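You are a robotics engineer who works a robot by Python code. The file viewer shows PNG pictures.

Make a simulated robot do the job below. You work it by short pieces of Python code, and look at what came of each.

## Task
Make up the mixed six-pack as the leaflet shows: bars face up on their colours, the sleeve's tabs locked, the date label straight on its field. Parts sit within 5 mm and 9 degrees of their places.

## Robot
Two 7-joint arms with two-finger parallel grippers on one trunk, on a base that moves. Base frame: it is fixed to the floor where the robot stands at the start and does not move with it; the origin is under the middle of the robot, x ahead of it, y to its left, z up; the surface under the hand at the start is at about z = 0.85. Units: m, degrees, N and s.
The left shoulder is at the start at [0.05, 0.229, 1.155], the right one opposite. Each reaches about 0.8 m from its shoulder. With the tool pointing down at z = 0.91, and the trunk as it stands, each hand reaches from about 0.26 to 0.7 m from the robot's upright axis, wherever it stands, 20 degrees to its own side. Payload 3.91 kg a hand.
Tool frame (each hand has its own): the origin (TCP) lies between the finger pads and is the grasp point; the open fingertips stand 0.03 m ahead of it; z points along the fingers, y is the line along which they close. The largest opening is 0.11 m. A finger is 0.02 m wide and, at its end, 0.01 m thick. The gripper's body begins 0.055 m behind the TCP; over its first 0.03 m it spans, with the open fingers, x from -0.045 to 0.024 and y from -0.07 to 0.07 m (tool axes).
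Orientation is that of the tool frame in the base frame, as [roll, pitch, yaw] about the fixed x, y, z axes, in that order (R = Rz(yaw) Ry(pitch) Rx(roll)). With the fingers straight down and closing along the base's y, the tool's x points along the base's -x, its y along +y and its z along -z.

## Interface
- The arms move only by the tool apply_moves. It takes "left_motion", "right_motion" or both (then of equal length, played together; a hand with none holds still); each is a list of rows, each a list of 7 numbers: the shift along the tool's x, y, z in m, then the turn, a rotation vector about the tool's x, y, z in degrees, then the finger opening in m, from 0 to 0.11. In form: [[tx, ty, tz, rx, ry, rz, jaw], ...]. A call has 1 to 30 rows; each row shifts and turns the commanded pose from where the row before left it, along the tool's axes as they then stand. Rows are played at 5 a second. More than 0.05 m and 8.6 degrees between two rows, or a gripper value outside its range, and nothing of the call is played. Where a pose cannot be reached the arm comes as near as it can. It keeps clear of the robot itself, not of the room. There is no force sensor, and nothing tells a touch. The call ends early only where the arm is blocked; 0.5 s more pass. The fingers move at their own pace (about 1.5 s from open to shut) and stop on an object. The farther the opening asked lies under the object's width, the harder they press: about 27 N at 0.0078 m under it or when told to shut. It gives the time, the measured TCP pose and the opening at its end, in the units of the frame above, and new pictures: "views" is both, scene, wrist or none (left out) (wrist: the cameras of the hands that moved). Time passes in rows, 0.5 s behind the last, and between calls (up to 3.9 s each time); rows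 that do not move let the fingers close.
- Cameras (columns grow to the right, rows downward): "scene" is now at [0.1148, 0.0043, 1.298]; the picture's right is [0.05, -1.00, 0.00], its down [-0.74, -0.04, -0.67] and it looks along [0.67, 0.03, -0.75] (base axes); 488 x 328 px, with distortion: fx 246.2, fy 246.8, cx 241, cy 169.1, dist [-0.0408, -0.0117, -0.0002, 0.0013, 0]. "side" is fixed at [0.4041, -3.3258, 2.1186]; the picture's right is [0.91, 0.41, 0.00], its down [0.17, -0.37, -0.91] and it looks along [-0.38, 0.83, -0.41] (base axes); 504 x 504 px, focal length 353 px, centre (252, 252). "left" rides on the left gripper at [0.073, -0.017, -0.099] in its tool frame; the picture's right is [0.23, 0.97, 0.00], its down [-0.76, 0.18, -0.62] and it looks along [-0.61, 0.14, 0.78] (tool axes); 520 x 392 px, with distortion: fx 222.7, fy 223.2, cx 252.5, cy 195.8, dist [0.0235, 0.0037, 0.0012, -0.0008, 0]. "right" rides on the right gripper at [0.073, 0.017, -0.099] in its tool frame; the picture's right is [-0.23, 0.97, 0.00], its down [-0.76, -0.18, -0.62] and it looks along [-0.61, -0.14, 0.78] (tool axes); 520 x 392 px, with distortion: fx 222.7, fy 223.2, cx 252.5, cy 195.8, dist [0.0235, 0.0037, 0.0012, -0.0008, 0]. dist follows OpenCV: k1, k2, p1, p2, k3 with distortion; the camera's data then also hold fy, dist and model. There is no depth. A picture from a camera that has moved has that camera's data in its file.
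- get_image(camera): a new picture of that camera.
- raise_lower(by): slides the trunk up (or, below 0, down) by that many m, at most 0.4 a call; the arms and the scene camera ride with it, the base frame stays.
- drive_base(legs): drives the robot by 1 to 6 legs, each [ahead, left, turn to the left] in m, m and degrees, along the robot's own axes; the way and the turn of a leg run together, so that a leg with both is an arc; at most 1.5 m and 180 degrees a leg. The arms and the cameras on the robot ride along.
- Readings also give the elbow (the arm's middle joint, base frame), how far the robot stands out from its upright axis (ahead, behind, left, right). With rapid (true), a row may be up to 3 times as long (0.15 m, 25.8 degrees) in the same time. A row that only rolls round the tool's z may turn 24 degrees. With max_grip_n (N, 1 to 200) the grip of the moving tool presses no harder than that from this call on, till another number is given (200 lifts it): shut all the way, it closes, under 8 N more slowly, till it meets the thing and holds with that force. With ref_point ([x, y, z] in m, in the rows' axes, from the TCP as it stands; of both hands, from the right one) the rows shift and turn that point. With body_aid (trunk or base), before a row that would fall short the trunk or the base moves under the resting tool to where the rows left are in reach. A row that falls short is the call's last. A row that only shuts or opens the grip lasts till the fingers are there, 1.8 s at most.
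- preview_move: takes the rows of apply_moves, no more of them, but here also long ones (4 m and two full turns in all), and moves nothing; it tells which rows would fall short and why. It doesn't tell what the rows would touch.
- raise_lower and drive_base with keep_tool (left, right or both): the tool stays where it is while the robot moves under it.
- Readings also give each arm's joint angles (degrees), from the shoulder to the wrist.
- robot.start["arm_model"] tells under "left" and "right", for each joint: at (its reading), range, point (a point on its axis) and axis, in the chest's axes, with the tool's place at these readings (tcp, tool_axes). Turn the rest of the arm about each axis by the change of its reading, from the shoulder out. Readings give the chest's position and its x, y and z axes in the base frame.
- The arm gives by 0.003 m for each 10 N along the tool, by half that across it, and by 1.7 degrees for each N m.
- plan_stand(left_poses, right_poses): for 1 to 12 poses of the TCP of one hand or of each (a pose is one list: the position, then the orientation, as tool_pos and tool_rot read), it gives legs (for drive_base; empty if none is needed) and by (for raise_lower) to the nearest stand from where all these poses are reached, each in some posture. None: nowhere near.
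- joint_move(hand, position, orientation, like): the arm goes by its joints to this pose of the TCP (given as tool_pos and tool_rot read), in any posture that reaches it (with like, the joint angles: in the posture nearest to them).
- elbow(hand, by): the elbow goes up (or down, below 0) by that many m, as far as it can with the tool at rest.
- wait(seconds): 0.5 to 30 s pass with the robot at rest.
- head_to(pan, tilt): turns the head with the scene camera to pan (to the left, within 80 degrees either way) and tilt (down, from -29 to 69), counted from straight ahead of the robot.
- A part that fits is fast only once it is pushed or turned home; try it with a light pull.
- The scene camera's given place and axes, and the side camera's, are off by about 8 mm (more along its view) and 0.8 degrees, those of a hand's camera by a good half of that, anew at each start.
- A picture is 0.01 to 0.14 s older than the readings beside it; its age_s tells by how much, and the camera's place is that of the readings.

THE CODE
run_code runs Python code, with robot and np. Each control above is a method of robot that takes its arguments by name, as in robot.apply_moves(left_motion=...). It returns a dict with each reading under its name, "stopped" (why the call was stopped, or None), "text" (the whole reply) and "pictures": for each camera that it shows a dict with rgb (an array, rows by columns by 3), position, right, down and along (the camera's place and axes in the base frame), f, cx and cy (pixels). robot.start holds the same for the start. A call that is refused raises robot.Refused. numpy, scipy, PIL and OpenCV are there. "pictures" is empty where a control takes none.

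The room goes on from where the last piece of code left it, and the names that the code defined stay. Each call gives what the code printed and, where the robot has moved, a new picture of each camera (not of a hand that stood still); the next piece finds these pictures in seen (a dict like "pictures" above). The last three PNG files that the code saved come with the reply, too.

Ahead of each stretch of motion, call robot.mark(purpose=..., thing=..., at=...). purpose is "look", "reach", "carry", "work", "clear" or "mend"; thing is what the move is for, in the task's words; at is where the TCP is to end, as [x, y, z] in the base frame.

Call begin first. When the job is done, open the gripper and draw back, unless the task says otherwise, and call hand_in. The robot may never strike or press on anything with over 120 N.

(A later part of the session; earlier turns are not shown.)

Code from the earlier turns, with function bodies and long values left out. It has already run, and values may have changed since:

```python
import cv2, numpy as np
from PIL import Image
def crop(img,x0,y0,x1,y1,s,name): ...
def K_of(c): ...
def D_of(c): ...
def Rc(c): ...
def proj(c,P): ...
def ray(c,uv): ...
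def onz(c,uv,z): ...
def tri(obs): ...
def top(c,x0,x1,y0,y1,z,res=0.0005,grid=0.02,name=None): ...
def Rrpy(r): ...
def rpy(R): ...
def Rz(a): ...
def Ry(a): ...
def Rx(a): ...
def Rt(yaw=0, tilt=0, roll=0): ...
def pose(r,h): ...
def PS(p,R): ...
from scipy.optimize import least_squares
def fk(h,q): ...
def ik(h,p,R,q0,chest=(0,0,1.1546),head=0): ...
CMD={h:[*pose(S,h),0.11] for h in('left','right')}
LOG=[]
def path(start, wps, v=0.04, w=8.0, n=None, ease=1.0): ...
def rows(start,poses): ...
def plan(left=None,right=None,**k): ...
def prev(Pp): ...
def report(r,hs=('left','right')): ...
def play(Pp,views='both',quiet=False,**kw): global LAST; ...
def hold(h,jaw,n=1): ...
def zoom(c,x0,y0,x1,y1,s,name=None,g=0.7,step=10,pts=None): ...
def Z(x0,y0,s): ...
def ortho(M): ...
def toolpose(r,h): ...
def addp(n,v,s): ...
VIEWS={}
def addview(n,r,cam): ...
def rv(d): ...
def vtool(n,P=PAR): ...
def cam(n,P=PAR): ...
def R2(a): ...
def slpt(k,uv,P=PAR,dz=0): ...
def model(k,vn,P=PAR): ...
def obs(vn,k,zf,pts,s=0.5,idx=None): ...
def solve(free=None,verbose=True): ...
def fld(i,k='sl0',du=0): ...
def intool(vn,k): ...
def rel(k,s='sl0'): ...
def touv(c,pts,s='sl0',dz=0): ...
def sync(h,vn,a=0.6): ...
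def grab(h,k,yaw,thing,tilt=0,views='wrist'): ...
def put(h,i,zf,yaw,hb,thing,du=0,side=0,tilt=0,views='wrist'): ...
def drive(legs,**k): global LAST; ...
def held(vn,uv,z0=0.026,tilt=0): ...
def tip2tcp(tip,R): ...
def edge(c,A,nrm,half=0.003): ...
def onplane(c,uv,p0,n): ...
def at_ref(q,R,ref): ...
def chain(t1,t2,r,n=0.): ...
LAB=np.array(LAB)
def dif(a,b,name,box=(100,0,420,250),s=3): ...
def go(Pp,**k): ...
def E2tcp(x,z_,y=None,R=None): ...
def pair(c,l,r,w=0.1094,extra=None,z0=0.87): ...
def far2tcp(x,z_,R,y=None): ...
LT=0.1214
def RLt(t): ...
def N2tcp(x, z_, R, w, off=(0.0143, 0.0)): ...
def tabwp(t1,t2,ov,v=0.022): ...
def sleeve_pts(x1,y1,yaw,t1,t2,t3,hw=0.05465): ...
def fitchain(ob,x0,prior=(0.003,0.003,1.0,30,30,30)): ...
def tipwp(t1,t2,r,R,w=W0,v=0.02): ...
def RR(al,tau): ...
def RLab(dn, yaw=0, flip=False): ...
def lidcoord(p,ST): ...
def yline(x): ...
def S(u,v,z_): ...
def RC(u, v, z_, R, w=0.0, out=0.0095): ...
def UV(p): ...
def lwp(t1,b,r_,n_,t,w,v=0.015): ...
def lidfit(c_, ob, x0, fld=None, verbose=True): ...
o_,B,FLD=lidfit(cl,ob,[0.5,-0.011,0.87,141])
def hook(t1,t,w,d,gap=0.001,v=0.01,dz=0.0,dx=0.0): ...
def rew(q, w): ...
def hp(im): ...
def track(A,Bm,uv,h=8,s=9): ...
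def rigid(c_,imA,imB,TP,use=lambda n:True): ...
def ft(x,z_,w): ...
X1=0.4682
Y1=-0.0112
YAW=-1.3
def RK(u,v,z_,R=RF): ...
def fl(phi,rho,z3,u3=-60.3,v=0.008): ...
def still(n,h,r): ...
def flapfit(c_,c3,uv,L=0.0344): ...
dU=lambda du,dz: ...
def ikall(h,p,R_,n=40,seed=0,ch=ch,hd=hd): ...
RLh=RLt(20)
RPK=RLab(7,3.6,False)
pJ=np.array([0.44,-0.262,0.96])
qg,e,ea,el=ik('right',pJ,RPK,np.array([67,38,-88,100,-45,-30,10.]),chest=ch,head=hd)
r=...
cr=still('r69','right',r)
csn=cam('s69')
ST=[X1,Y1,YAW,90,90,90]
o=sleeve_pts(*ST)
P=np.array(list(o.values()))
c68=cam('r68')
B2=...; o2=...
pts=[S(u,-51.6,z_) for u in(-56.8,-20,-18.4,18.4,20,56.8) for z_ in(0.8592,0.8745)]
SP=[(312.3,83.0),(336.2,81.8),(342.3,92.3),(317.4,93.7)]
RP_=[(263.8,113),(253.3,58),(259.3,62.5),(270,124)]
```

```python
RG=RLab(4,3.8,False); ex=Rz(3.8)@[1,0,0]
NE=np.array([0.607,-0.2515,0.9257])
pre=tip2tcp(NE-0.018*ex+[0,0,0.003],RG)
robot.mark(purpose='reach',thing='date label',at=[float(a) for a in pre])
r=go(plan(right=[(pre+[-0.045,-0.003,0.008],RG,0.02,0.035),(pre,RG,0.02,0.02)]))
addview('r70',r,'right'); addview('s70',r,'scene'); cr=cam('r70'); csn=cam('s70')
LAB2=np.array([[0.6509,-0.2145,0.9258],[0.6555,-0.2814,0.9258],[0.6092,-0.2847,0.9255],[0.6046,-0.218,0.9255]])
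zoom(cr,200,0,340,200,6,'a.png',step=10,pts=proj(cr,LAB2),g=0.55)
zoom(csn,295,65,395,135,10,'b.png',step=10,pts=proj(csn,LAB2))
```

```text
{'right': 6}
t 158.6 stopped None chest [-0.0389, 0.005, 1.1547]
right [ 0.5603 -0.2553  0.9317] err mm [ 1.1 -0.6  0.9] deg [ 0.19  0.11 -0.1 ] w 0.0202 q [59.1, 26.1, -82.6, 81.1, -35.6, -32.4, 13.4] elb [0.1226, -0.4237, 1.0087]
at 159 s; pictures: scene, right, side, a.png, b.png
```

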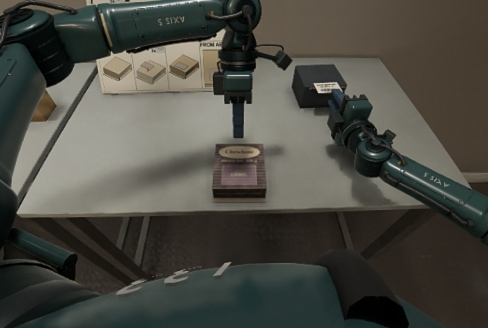

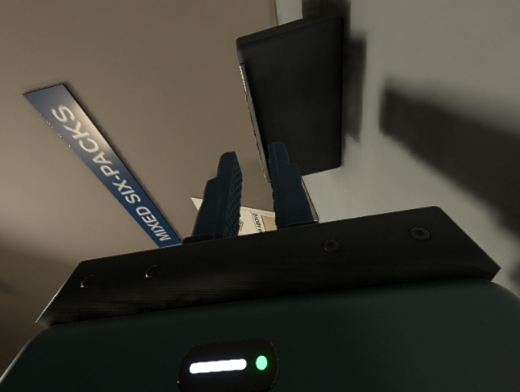

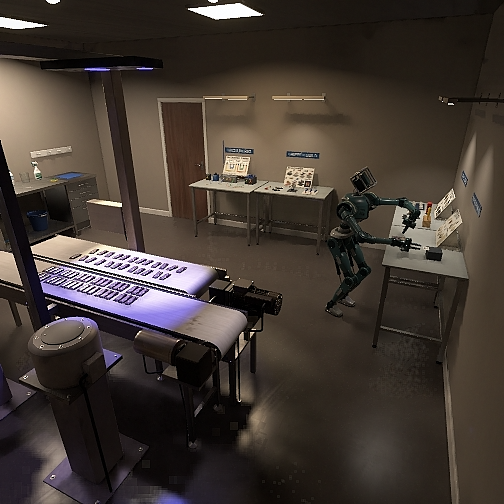

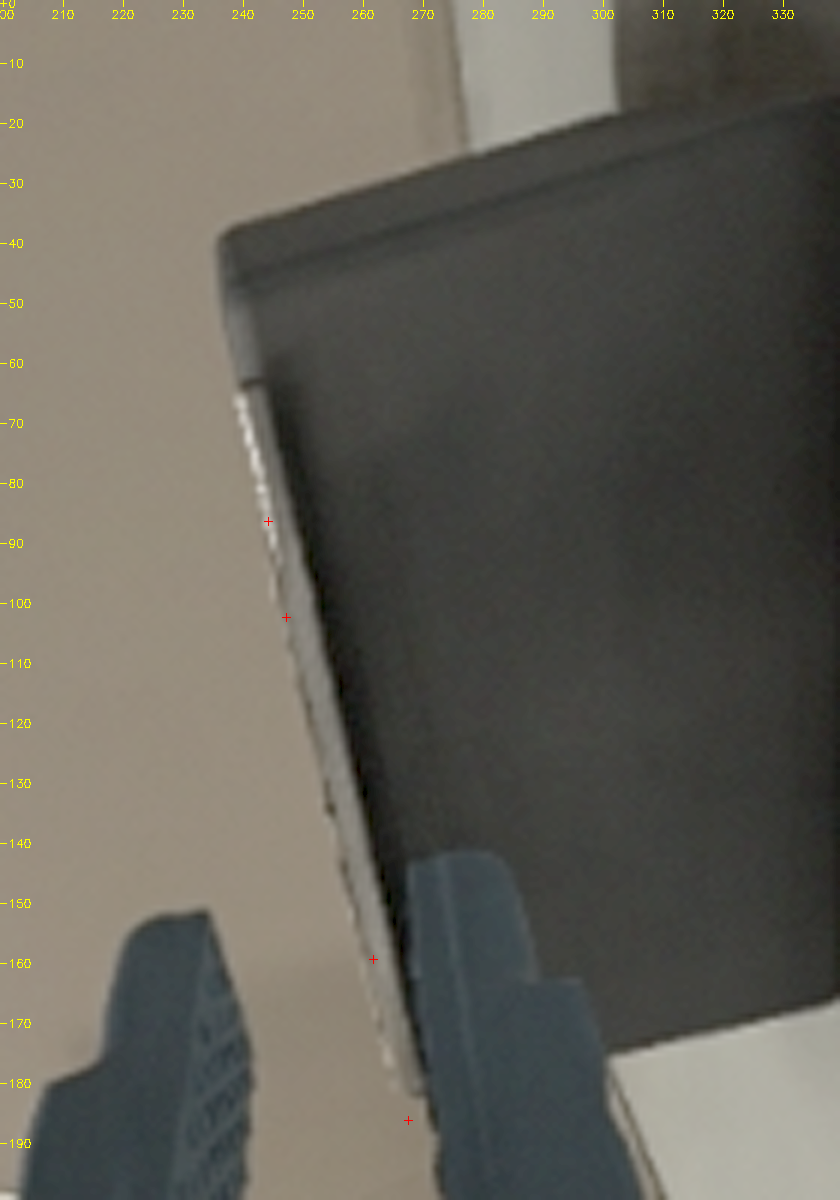

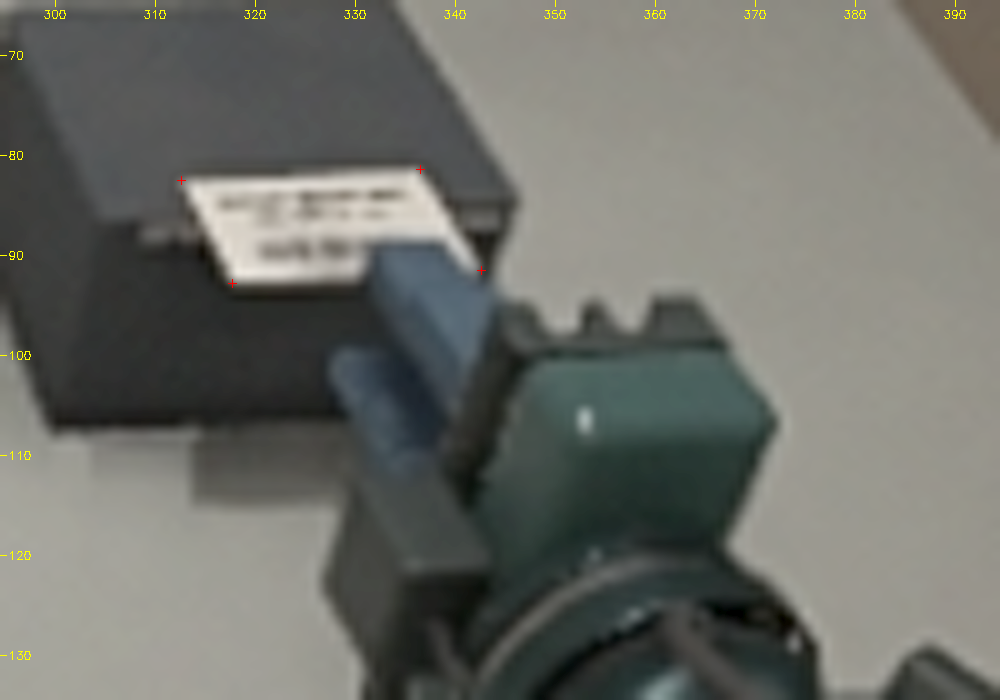

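```python
g=CMD['right'][0]+0.0265*ex+[0,0.0003,-0.0005]
robot.mark(purpose='reach',thing='date label',at=[float(a) for a in g])
Pp=plan(right=[(g,RG,0.016,0.012)]); Pp['right']=[(a,b,0.02 if i<1 else 0.016) for i,(a,b,_) in enumerate(Pp['right'])]
r=go(Pp,views='wrist'); addview('r71',r,'right')
r=play(hold('right',0.0))
addview('r72',r,'right'); addview('s72',r,'scene'); cr=cam('r72'); csn=cam('s72')
Image.fromarray(np.hstack([zoom(cam(n),215,60,310,235,6,step=10,pts=proj(cam(n),LAB2),g=0.55) for n in('r71','r72')])).save('a.png')
zoom(csn,295,65,365,115,14,'b.png',step=10,pts=proj(csn,LAB2))
```

```text
{'right': 4}
t 159.6 stopped None chest [-0.0373, 0.0036, 1.1556]
right [ 0.5851 -0.2529  0.931 ] err mm [-0.5 -0.3  0.7] deg [ 0.19  0.11 -0.1 ] w 0.0164 q [60.3, 21.8, -82.5, 73.5, -37.4, -29.4, 16.0] elb [0.1396, -0.4068, 1.0098]
t 160.4 stopped None chest [-0.0374, 0.0035, 1.1556]
right [ 0.5851 -0.2529  0.9311] err mm [-0.5 -0.3  0.8] deg [ 0.19  0.11 -0.1 ] w 0.0002 q [60.3, 21.9, -82.5, 73.5, -37.3, -29.4, 15.9] elb [0.1394, -0.4041, 1.0126]
at 160 s; pictures: scene, right, side, a.png, b.png
```

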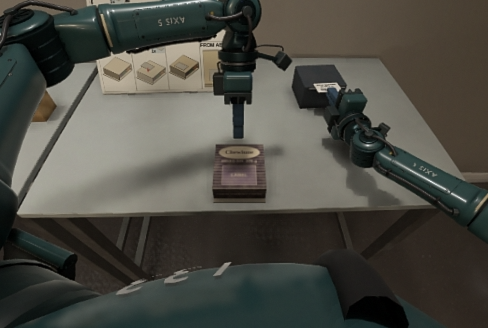

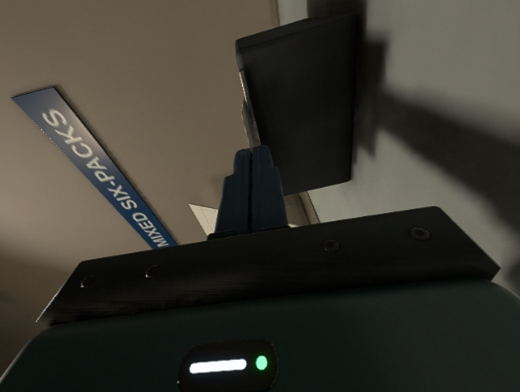

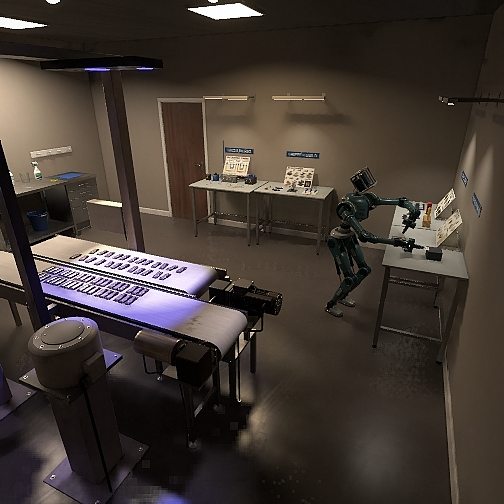

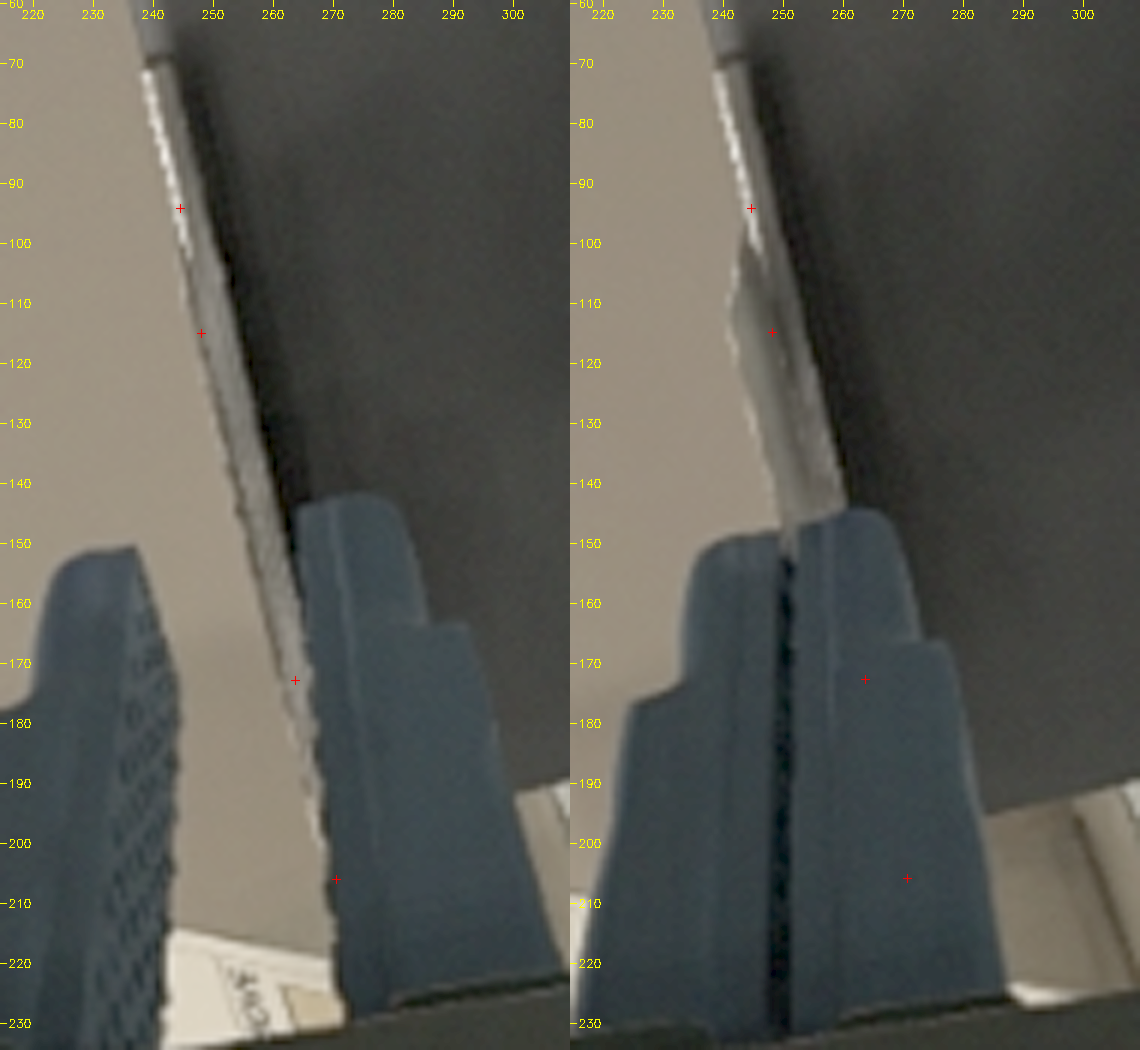

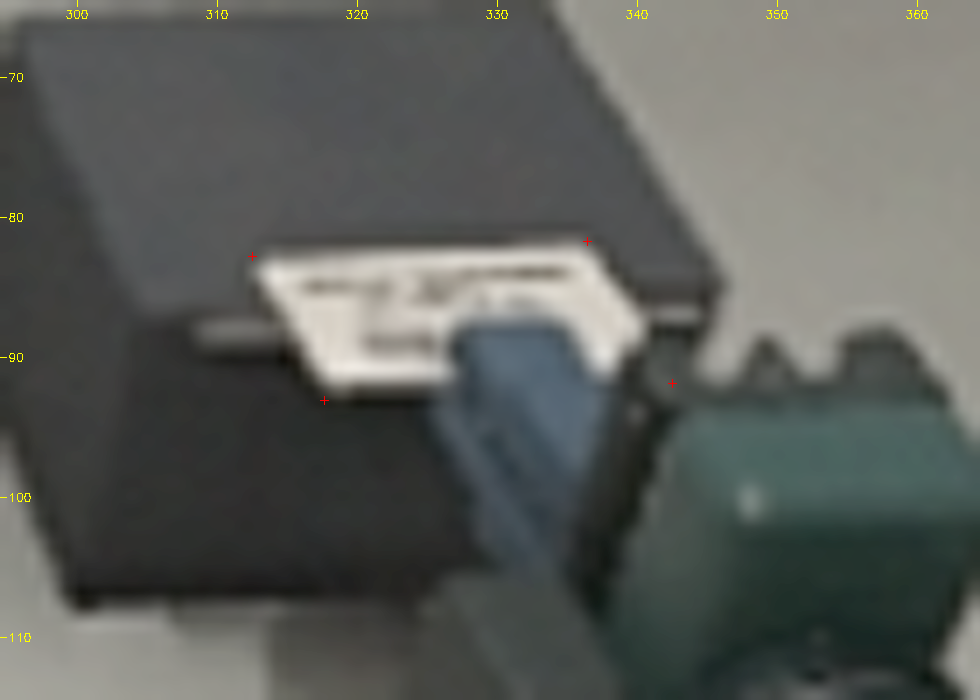

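```python
p0=CMD['right'][0].copy(); RG2=RLab(10,3.8,False)
tip0=p0+RG@[0,0,0.03]
wps=[(tip2tcp(tip0-0.003*ex+[0,0,0.012],RLab(7,3.8,False)),RLab(7,3.8,False),0.0,0.006),(tip2tcp(tip0-0.022*ex+[0,0,0.032],RG2),RG2,0.0,0.014)]
robot.mark(purpose='carry',thing='date label',at=[float(a) for a in wps[-1][0]])
r=go(plan(right=wps))
addview('r73',r,'right'); addview('s73',r,'scene'); cr=cam('r73'); csn=cam('s73')
zoom(cr,200,50,330,220,6,'a.png',step=10,g=0.55)
zoom(csn,295,60,375,115,13,'b.png',step=10,pts=proj(csn,LAB2))
```

```text
{'right': 6}
t 162.1 stopped None chest [-0.0373, 0.0035, 1.1556]
right [ 0.5647 -0.2545  0.9637] err mm [ 0.6 -0.4 -1.7] deg [-0.09 -0.21 -0.2 ] w 0.0002 q [69.6, 27.7, -89.5, 85.5, -14.8, -35.2, 3.6] elb [0.1372, -0.4399, 1.0567]
at 162 s; pictures: scene, right, side, a.png, b.png
```

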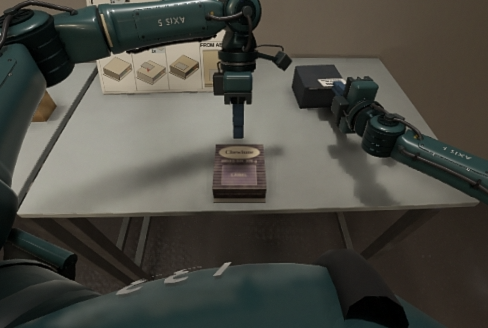

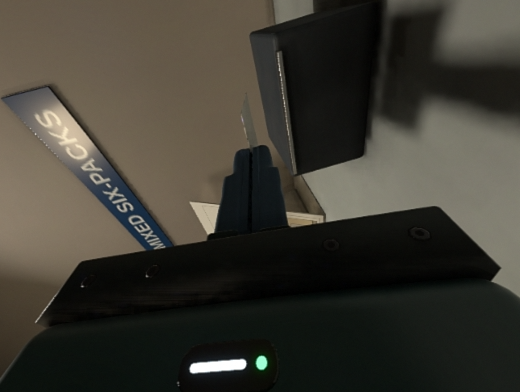

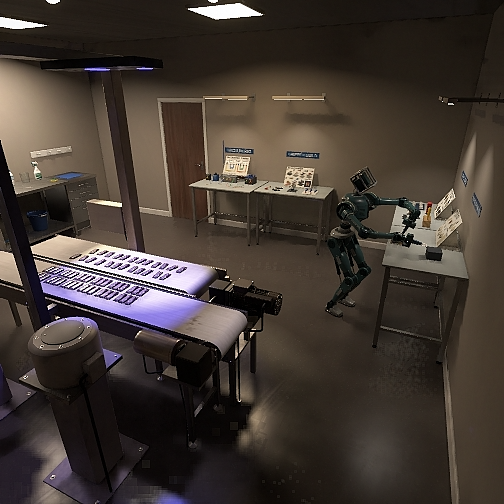

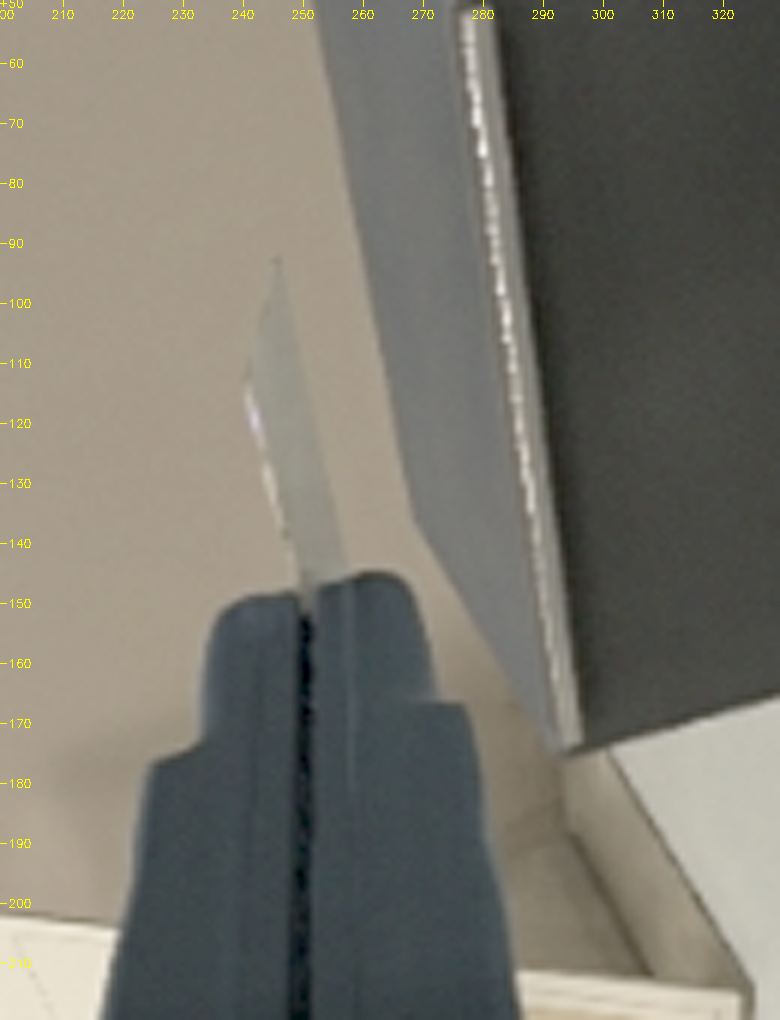

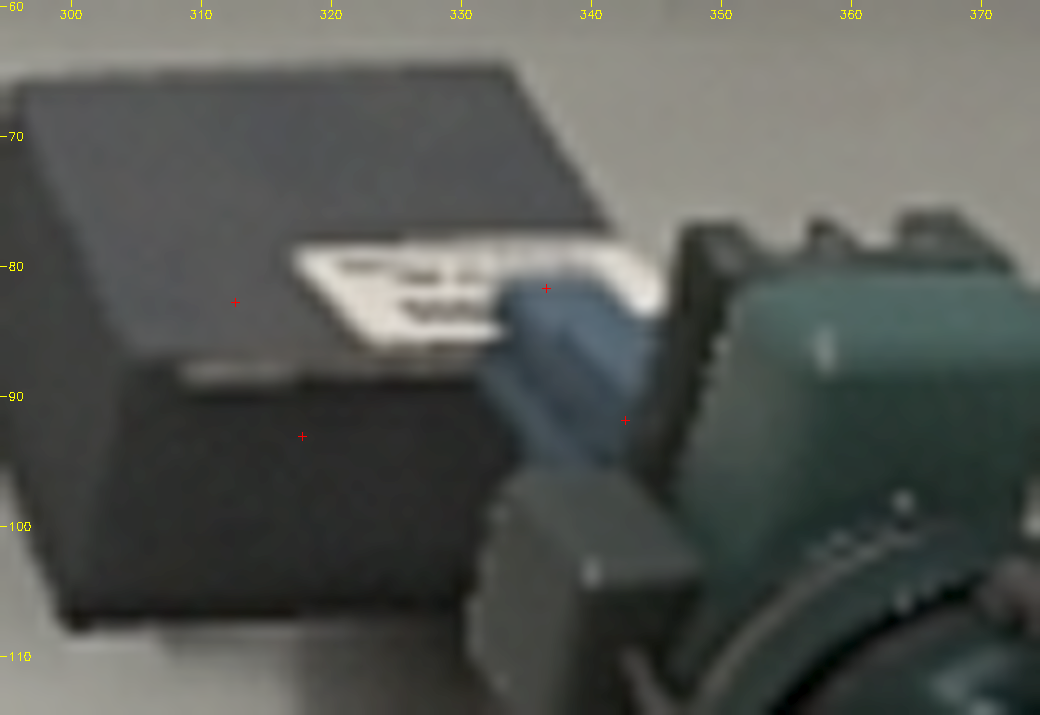

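```python
p,Rm=vtool('r73')
def labpts(x,LWd=0.067,LD=0.046):   # in tool axes: x=(dx,dz of the near edge's middle, yaw, sag)
    Rl=Ry(x[2])@Rx(x[3]); o=np.array([x[0],0,x[1]])
    return {k:o+Rl@[a,0,b] for k,(a,b) in dict(nR=(LWd/2,0),nL=(-LWd/2,0),fR=(LWd/2,LD),fL=(-LWd/2,LD)).items()}
ob=[(cr,'nR',(240.3,114)),(cr,'fR',(245.7,92)),(csn,'fL',(316.8,78.3)),(csn,'nL',(322.3,86))]
def f(x): Q=labpts(x); return np.concatenate([proj(c_,p+Rm@Q[k])[0]-uv for c_,k,uv in ob])
s=least_squares(f,[0,0.021,0,0],x_scale=[.001,.001,1,1]); print(s.x.round(4),s.fun.round(1)); LX=s.x
print({k:(v*1000).round(1) for k,v in labpts(LX).items()})
X1=0.4678; Y1=-0.0104; YAW=-1.35; ZL=0.8868
FC=S(60.6-88.8,0.7,ZL); print('field centre',FC)
RPL=RLab(22,YAW,False)
Q=labpts(LX); fm=(Q['fR']+Q['fL'])/2
tgt=S(60.6-88.8+23,0.7,ZL)-RPL@fm; hovR=tgt+[-0.004,0,0.016]; print(tgt,hovR)
wps=[(np.array([0.47,-0.215,0.975]),RLab(15,2,False),0.0,0.045),(np.array([0.365,-0.08,0.955]),RLab(21,0,False),0.0,0.04),(hovR,RPL,0.0,0.025)]
Pp=plan(right=wps); prev(Pp)
Pq={'right':Pp['right']+path(list(Pp['right'][-1]),[(tgt,RPL,0.0,0.01),(tgt+[-0.03,0,0.005],RPL,0.012,0.015)])}; prev(Pq)
```

```text
[-0.0003  0.0248 -0.2011 -1.7098] [ 0.6  0.1 -0.   0.   0.1  0.   0.9 -0.8]
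{'nR': array([33.2,  0. , 24.9]), 'nL': array([-33.8,   0. ,  24.7]), 'fR': array([33. ,  1.4, 70.9]), 'fL': array([-34. ,   1.4,  70.6])}
field centre [ 0.379  -0.0076  0.8868]
[ 0.3369 -0.0071  0.9146] [ 0.3329 -0.0071  0.9306]
{'right': 11}
every row is in reach
{'right': 16}
every row is in reach
at 162 s; pictures: scene, side
```

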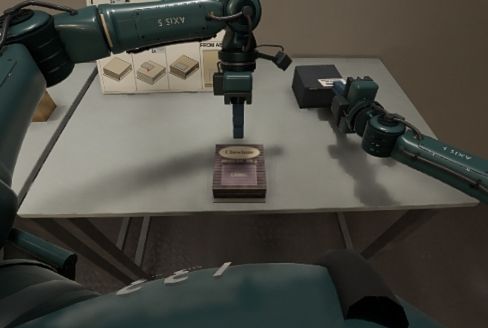

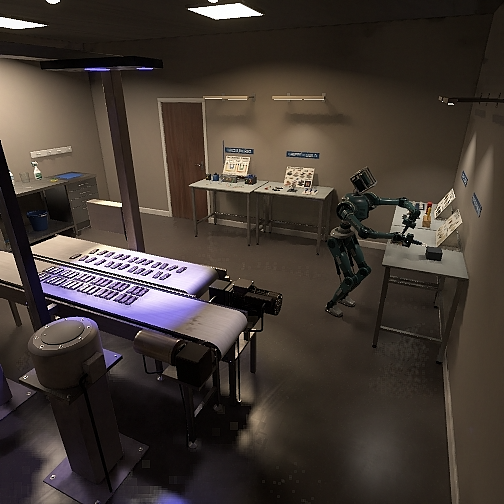

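```python
RPL=RLab(17,YAW,False)
tgt=S(60.6-88.8+23,0.7,ZL)-RPL@fm; hovR=tgt+[-0.003,0,0.014]
wps=[(np.array([0.47,-0.215,0.972]),RLab(14,2,False),0.0,0.045),(np.array([0.362,-0.08,0.948]),RLab(17,0,False),0.0,0.04),(hovR,RPL,0.0,0.022)]
robot.mark(purpose='carry',thing='date label',at=[float(a) for a in tgt])
r=go(plan(right=wps))
addview('r74',r,'right'); addview('s74',r,'scene'); cr=cam('r74'); csn=cam('s74'); cl=still('l74','left',r)
p,Rm=vtool('r74'); LP=np.array([p+Rm@v for v in labpts(LX).values()])
FP=np.array([S(60.6-a*1000,b*1000,ZL) for a in FLD[:2] for b in FLD[2:]])
zoom(cl,230,40,400,200,7,'a.png',step=10,pts=proj(cl,np.r_[LP,FP]))
zoom(csn,200,130,300,215,10,'b.png',step=10,pts=proj(csn,np.r_[LP,FP]))
zoom(cr,180,0,420,230,4,'c.png',step=20,g=0.55,pts=proj(cr,np.r_[LP,FP]))
```

```text
{'right': 12}
t 165.0 stopped None chest [-0.0378, 0.0047, 1.1539]
right [ 0.3322 -0.0088  0.9225] err mm [ 0.4 -1.8 -0.3] deg [ 0.2  -0.1   0.35] w 0.0002 q [54.3, 1.9, -102.9, 115.5, -21.4, -98.3, -1.5] elb [0.1695, -0.3054, 0.968]
at 165 s; pictures: scene, right, side, a.png, b.png, c.png
```

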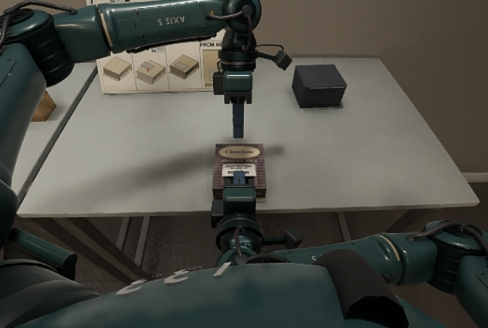

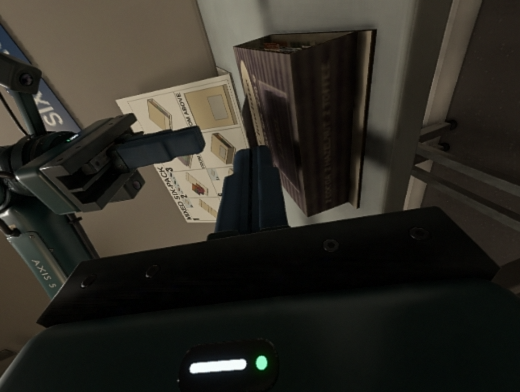

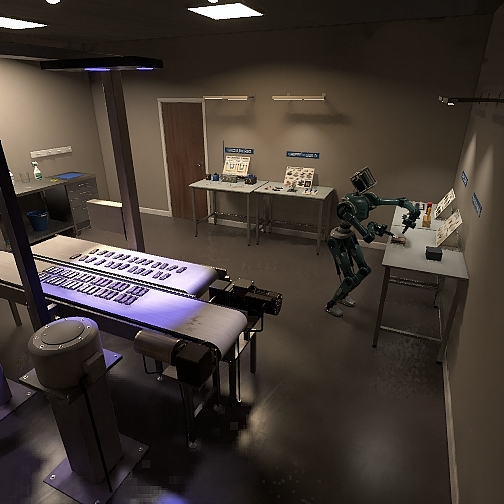

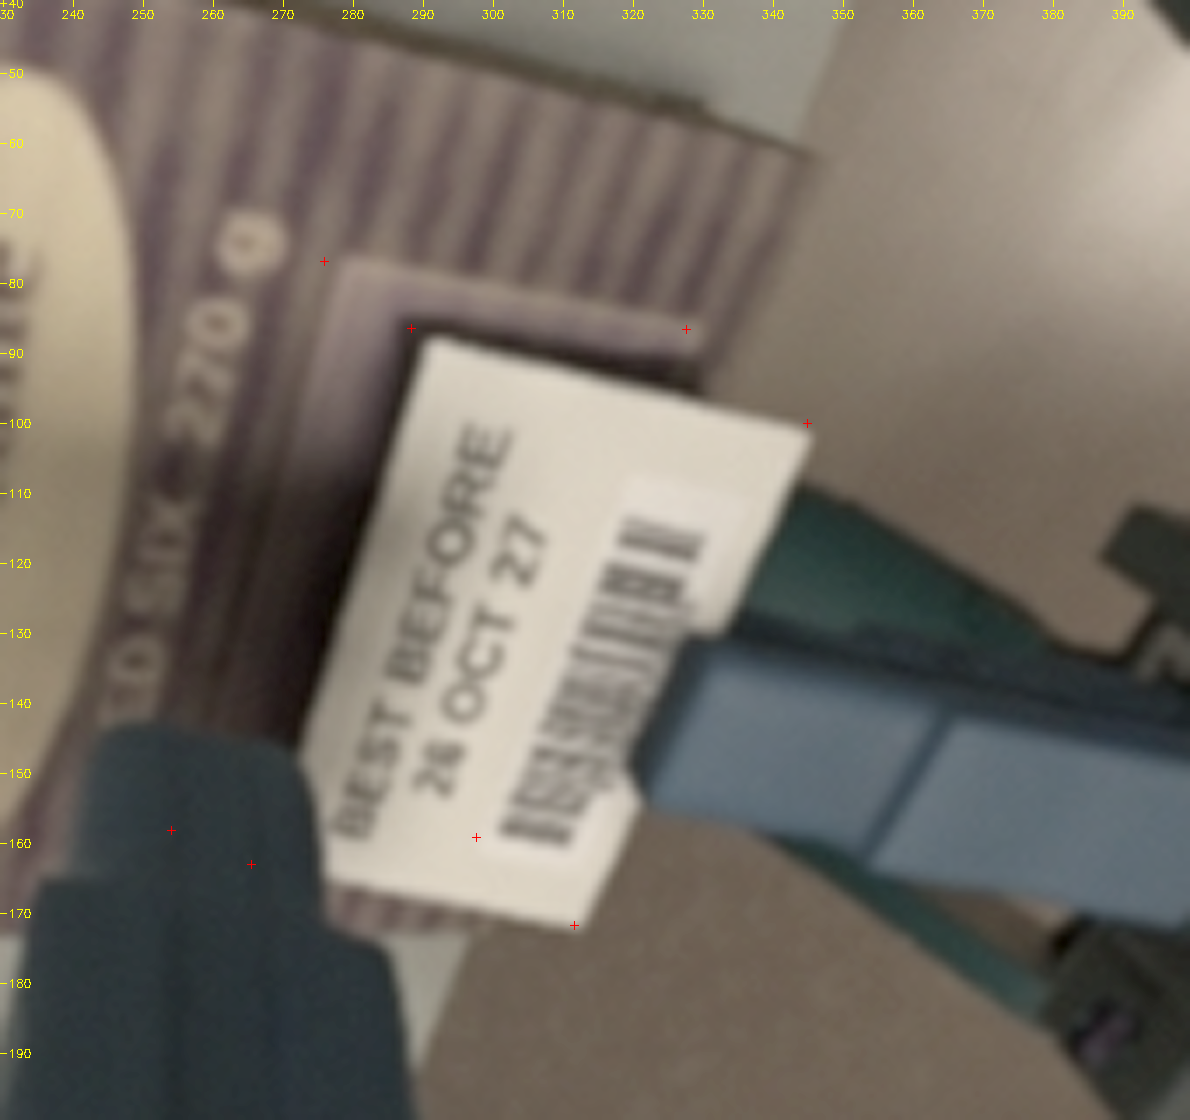

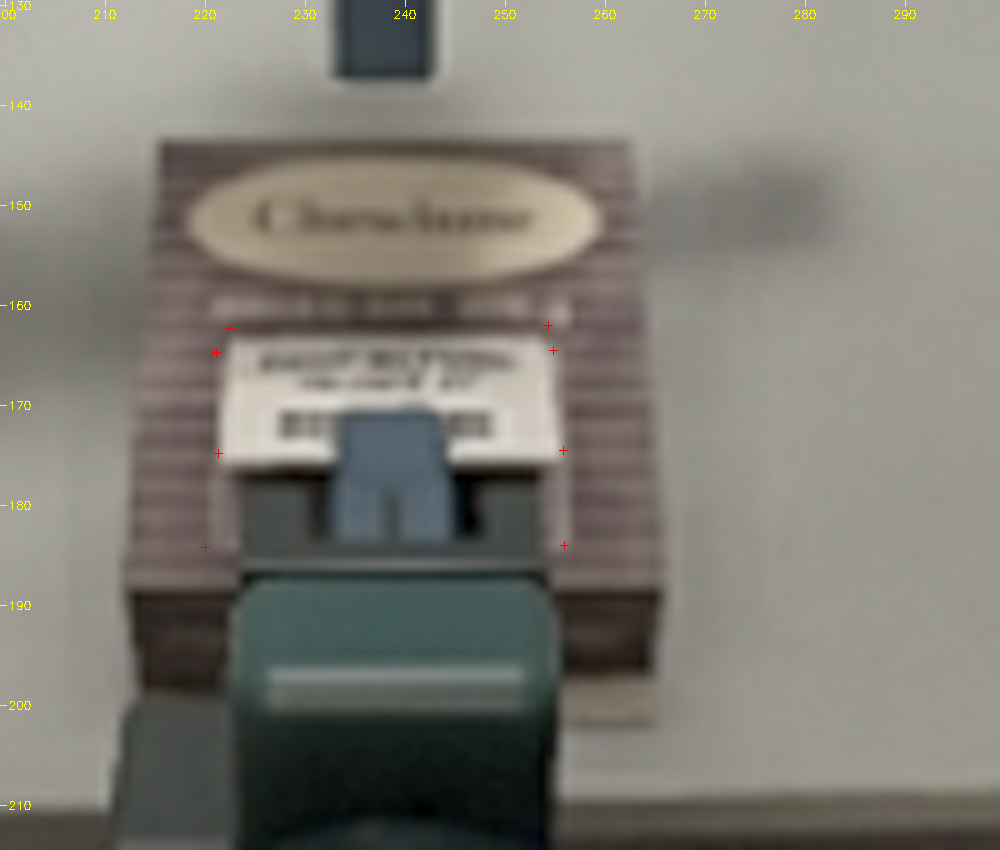

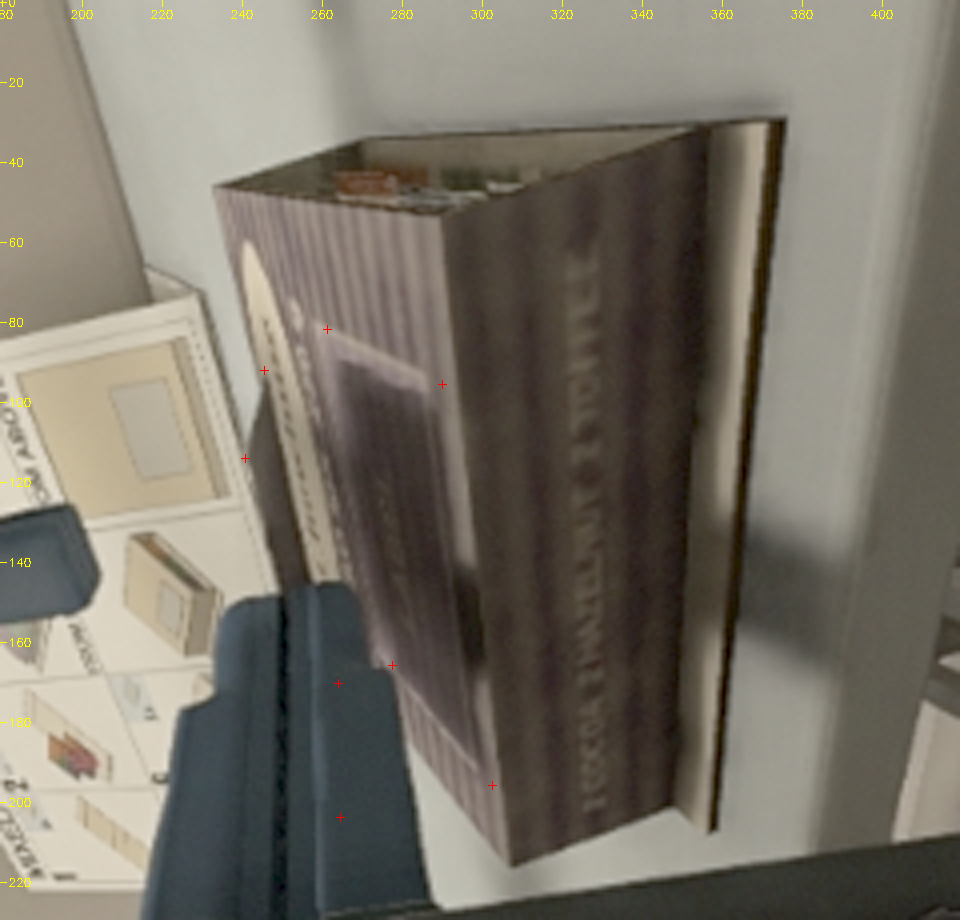

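```python
c68l=cam('l68')
fl_=lidfit(cl,[('c2R',(194,20.5)),('c2L',(187,172.5)),('c3R',(346.3,61.7)),('c3L',(299.5,172.5)),('f0R',(278,76)),('f1R',(330.3,85.7)),('f1L',(299,159))],[0.468,-0.011,0.888,180],fld=FLD)
fr_=lidfit(cr,[('c2R',(232.7,46)),('c3R',(289.5,53.3)),('c3L',(307.5,216)),('f0R',(260,80.7)),('f1R',(287,95))],[0.468,-0.011,0.888,180],fld=FLD)
fs_=lidfit(csn,[('c2R',(262.7,143.5)),('c2L',(215.5,143.8)),('c3R',(265.8,188.3)),('c3L',(212,188.5)),('f1R',(256.7,184.2)),('f1L',(220.3,184.4))],[0.468,-0.011,0.888,180],fld=FLD)
def labfit(ob,x0,size=None):
    # label in the lid's frame (r, v, up): x = far edge's middle (3), yaw, slope, roll, width, depth
    def pts(x):
        Wd,D=(x[6],x[7]) if size is None else size; Rl=Rz(x[3])@Ry(-x[4])@Rx(x[5])
        return {k:x[:3]+Rl@[a,b,0] for k,(a,b) in dict(fR=(0,-Wd/2),fL=(0,Wd/2),nR=(D,-Wd/2),nL=(D,Wd/2)).items()}
    def f(x): Q=pts(x); return np.r_[np.concatenate([proj(c_,F[0]+F[1]@Q[k])[0]-uv for c_,F,k,uv in ob]),(x[6:]-[0.067,0.046])/0.002]
    s=least_squares(f,x0,x_scale=[.001]*3+[1]*3+[.001]*2); print('far edge r,v,up',(s.x[:3]*1000).round(1),'yaw,slope,roll',s.x[3:6].round(1),'size',(s.x[6:]*1000).round(1),s.fun[:-2].round(1)); return s.x
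lx=labfit([(cl,fl_,'fR',(290.5,87.5)),(cl,fl_,'nR',(346,101.3)),(cl,fl_,'nL',(313,172.5)),(csn,fs_,'fL',(222.6,163.2)),(csn,fs_,'fR',(254.7,163)),(csn,fs_,'nL',(221.3,176)),(csn,fs_,'nR',(256,175.8)),(cr,fr_,'fR',(245.7,92)),(cr,fr_,'nR',(240.3,114))],np.array([0.068,0,0.013,0,17,0,0.067,0.046]))
```

```text
origin [ 0.4675 -0.0122  0.888 ] b 179.6 v axis [0.027 1.    0.012] field [] res [ 0.5  0.6 -0.5  0.1  0.8 -0.1 -0.5  0.4 -0.4 -0.9 -0.6 -0.4  0.2  0.2]
origin [ 0.4683 -0.0124  0.8881] b -179.8 v axis [ 0.03   1.    -0.002] field [] res [ 0.2  0.3 -0.5  1.2 -0.1  0.6 -0.6 -0.8  1.  -1.4]
origin [ 0.4667 -0.0121  0.8871] b -179.3 v axis [ 0.029  1.    -0.009] field [] res [ 0.  -0.  -0.  -0.   0.2 -0.6 -0.2 -0.5 -0.3  0.6  0.3  0.6]
far edge r,v,up [69.4  1.1 13.9] yaw,slope,roll [-0.7 19.2  0.8] size [66.6 45.1] [-0.2 -0.8  0.1 -1.1  0.  -0.  -0.2  0.2 -0.5  0.3 -0.1 -0.2 -0.5 -0.1 -0.3  0.5  0.   0.7]
at 165 s; pictures: none, as the robot has not moved
```

```python
X1=0.4676; Y1=-0.0118; ZL=0.8872
p0=CMD['right'][0].copy(); pT=p0+Rz(YAW)@[0.0034,-0.0005,-0.0147]
Pr=path(CMD['right'],[(p0+Rz(YAW)@[0.003,-0.0005,-0.008],RPL,0.0,0.006),(pT,RPL,0.0,0.004)],n=5)
def LK(r_,z_,R,v=0.5): return S(60.6-r_,v,z_+0.003)-R@[0,-0.0075,0.027]+[0.001,-0.001,-0.0005]   # far finger's lowest line
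Pl=path(CMD['left'],[(LK(70,0.905,RLh),RLh,0.0,0.014),(LK(72,0.892,RLh),RLh,0.0,0.006),(LK(72,0.8858,RLh),RLh,0.0,0.003)],n=9)
Pr=Pr+[Pr[-1]]*(len(Pl)-len(Pr))
for a,b in zip(Pl,Pr): print(UV(a[0]+a[1]@[0,-0.0075,0.027]-[0,0,0.003]),UV(b[0]+b[1]@fm))
robot.mark(purpose='carry',thing='date label',at=[float(a) for a in pT])
r=go({'right':Pr,'left':Pl})
addview('r75',r,'right'); addview('s75',r,'scene'); addview('l75',r,'left'); cr=cam('r75'); csn=cam('s75'); cl=cam('l75')
zoom(cl,200,60,400,240,6,'a.png',step=10)
zoom(csn,200,130,300,215,10,'b.png',step=10)
zoom(cr,180,20,420,230,4,'c.png',step=20,g=0.55)
```

```text
[ 27.3   0.7 936.5] [ -6.9   1.8 898.4]
[ 11.9   0.2 925.9] [ -5.3   1.6 894.1]
[  0.1  -0.2 916.4] [ -4.8   1.5 890.5]
[ -7.   -0.4 908. ] [ -4.7   1.5 887.4]
[ -9.2  -0.5 900.5] [ -4.6   1.5 886.1]
[-10.2  -0.5 894.1] [ -4.6   1.5 886.1]
[-10.4  -0.5 889.6] [ -4.6   1.5 886.1]
[-10.4  -0.5 886.4] [ -4.6   1.5 886.1]
[-10.4  -0.5 885.3] [ -4.6   1.5 886.1]
{'right': 9, 'left': 9}
t 166.8 stopped None chest [-0.0382, 0.0049, 1.154]
right [ 0.3362 -0.0064  0.9069] err mm [ 1.   1.2 -1.2] deg [ 0.1  -0.   -0.15] w 0.0002 q [53.2, 2.0, -103.9, 112.9, -22.5, -96.7, -0.1] elb [0.1644, -0.3036, 0.9608]
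left [ 0.398  -0.0114  0.9206] err mm [-0.8 -0.7  4.4] deg [0.  0.1 0. ] w 0.0001 q [85.5, 37.1, -94.1, 95.8, -74.6, 88.3, -13.8] elb [0.3871, 0.2757, 1.1344]
at 167 s; pictures: scene, right, left, side, a.png, b.png, c.png
```

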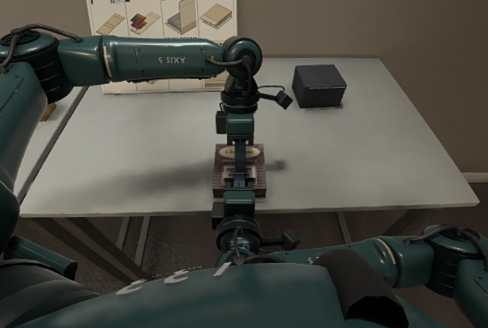

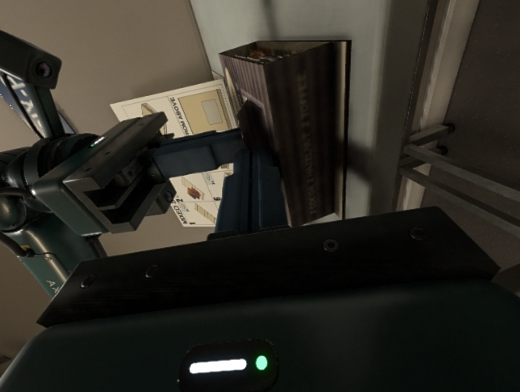

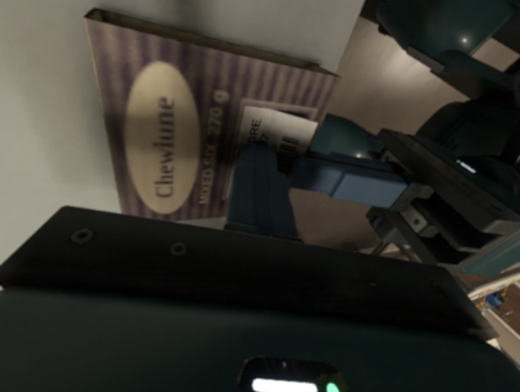

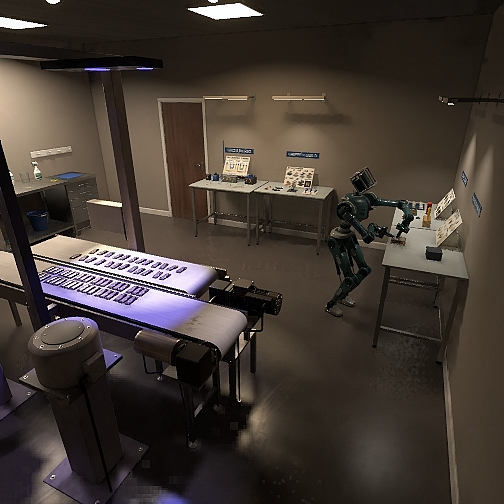

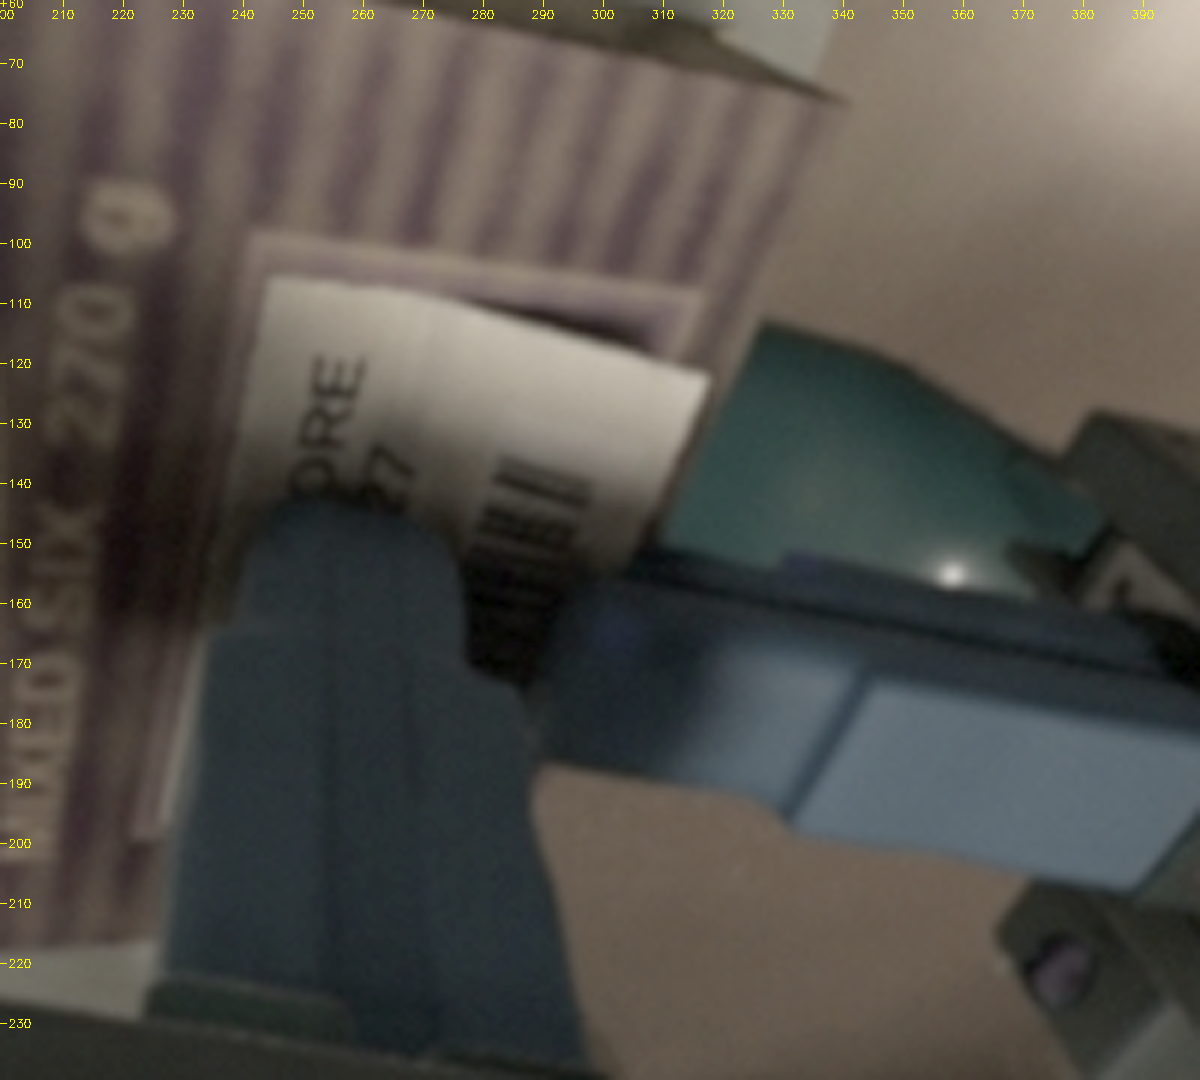

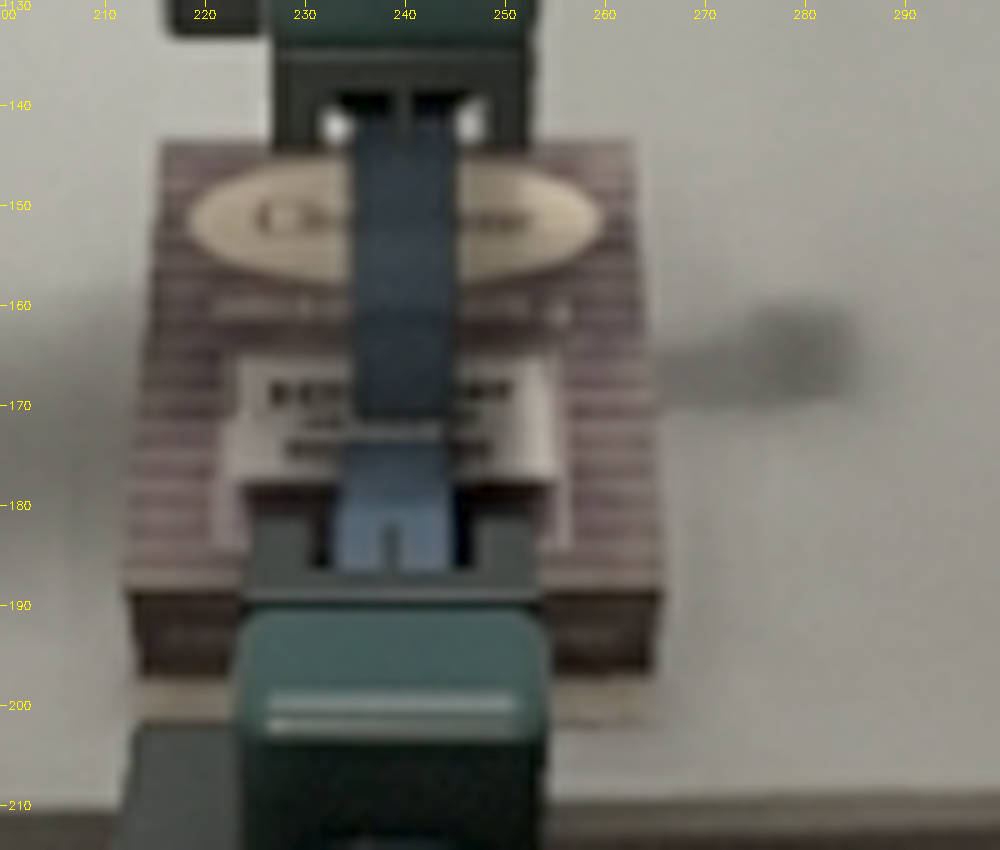

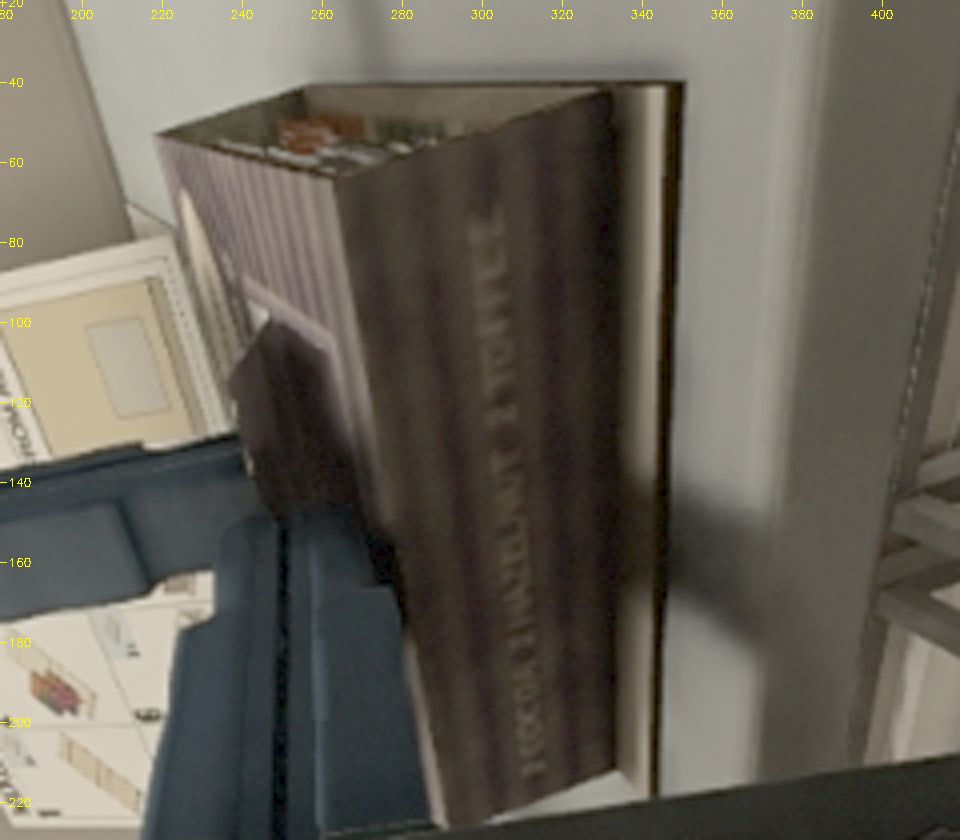

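```python
p0=CMD['right'][0].copy(); a=p0+[0,0,0.002]
REST=np.array([0.30,-0.175,0.935]); RRS=RLab(12,28,False)
Pr=[(a,RPL,0.005),(a,RPL,0.005),(a,RPL,0.005)]
Pr+=path([a,RPL,0.005],[(a+[-0.02,0,0.004],RPL,0.005,0.012),(a+[-0.04,-0.04,0.015],RLab(16,5,False),0.012,0.025),(REST,RRS,0.03,0.04)])
Pr=[(x,y,0.005 if i<6 else 0.03) for i,(x,y,_) in enumerate(Pr)]
robot.mark(purpose='clear',thing='date label',at=[float(x) for x in REST])
r=go({'right':Pr})
addview('r76',r,'right'); addview('s76',r,'scene'); cr=cam('r76'); csn=cam('s76'); cl=still('l76','left',r)
zoom(cl,200,60,400,240,6,'a.png',step=10)
zoom(csn,200,130,300,215,10,'b.png',step=10)
zoom(cr,200,0,380,200,6,'c.png',step=20,g=0.5)
```

```text
{'right': 11}
t 169.6 stopped None chest [-0.0388, 0.0039, 1.1561]
right [ 0.2993 -0.1739  0.9352] err mm [-0.7  1.1  0.2] deg [0.04 0.14 0.  ] w 0.0302 q [72.5, 53.5, -116.7, 133.7, -42.5, -40.8, 17.0] elb [0.0281, -0.5163, 1.088]
at 170 s; pictures: scene, right, side, a.png, b.png, c.png
```

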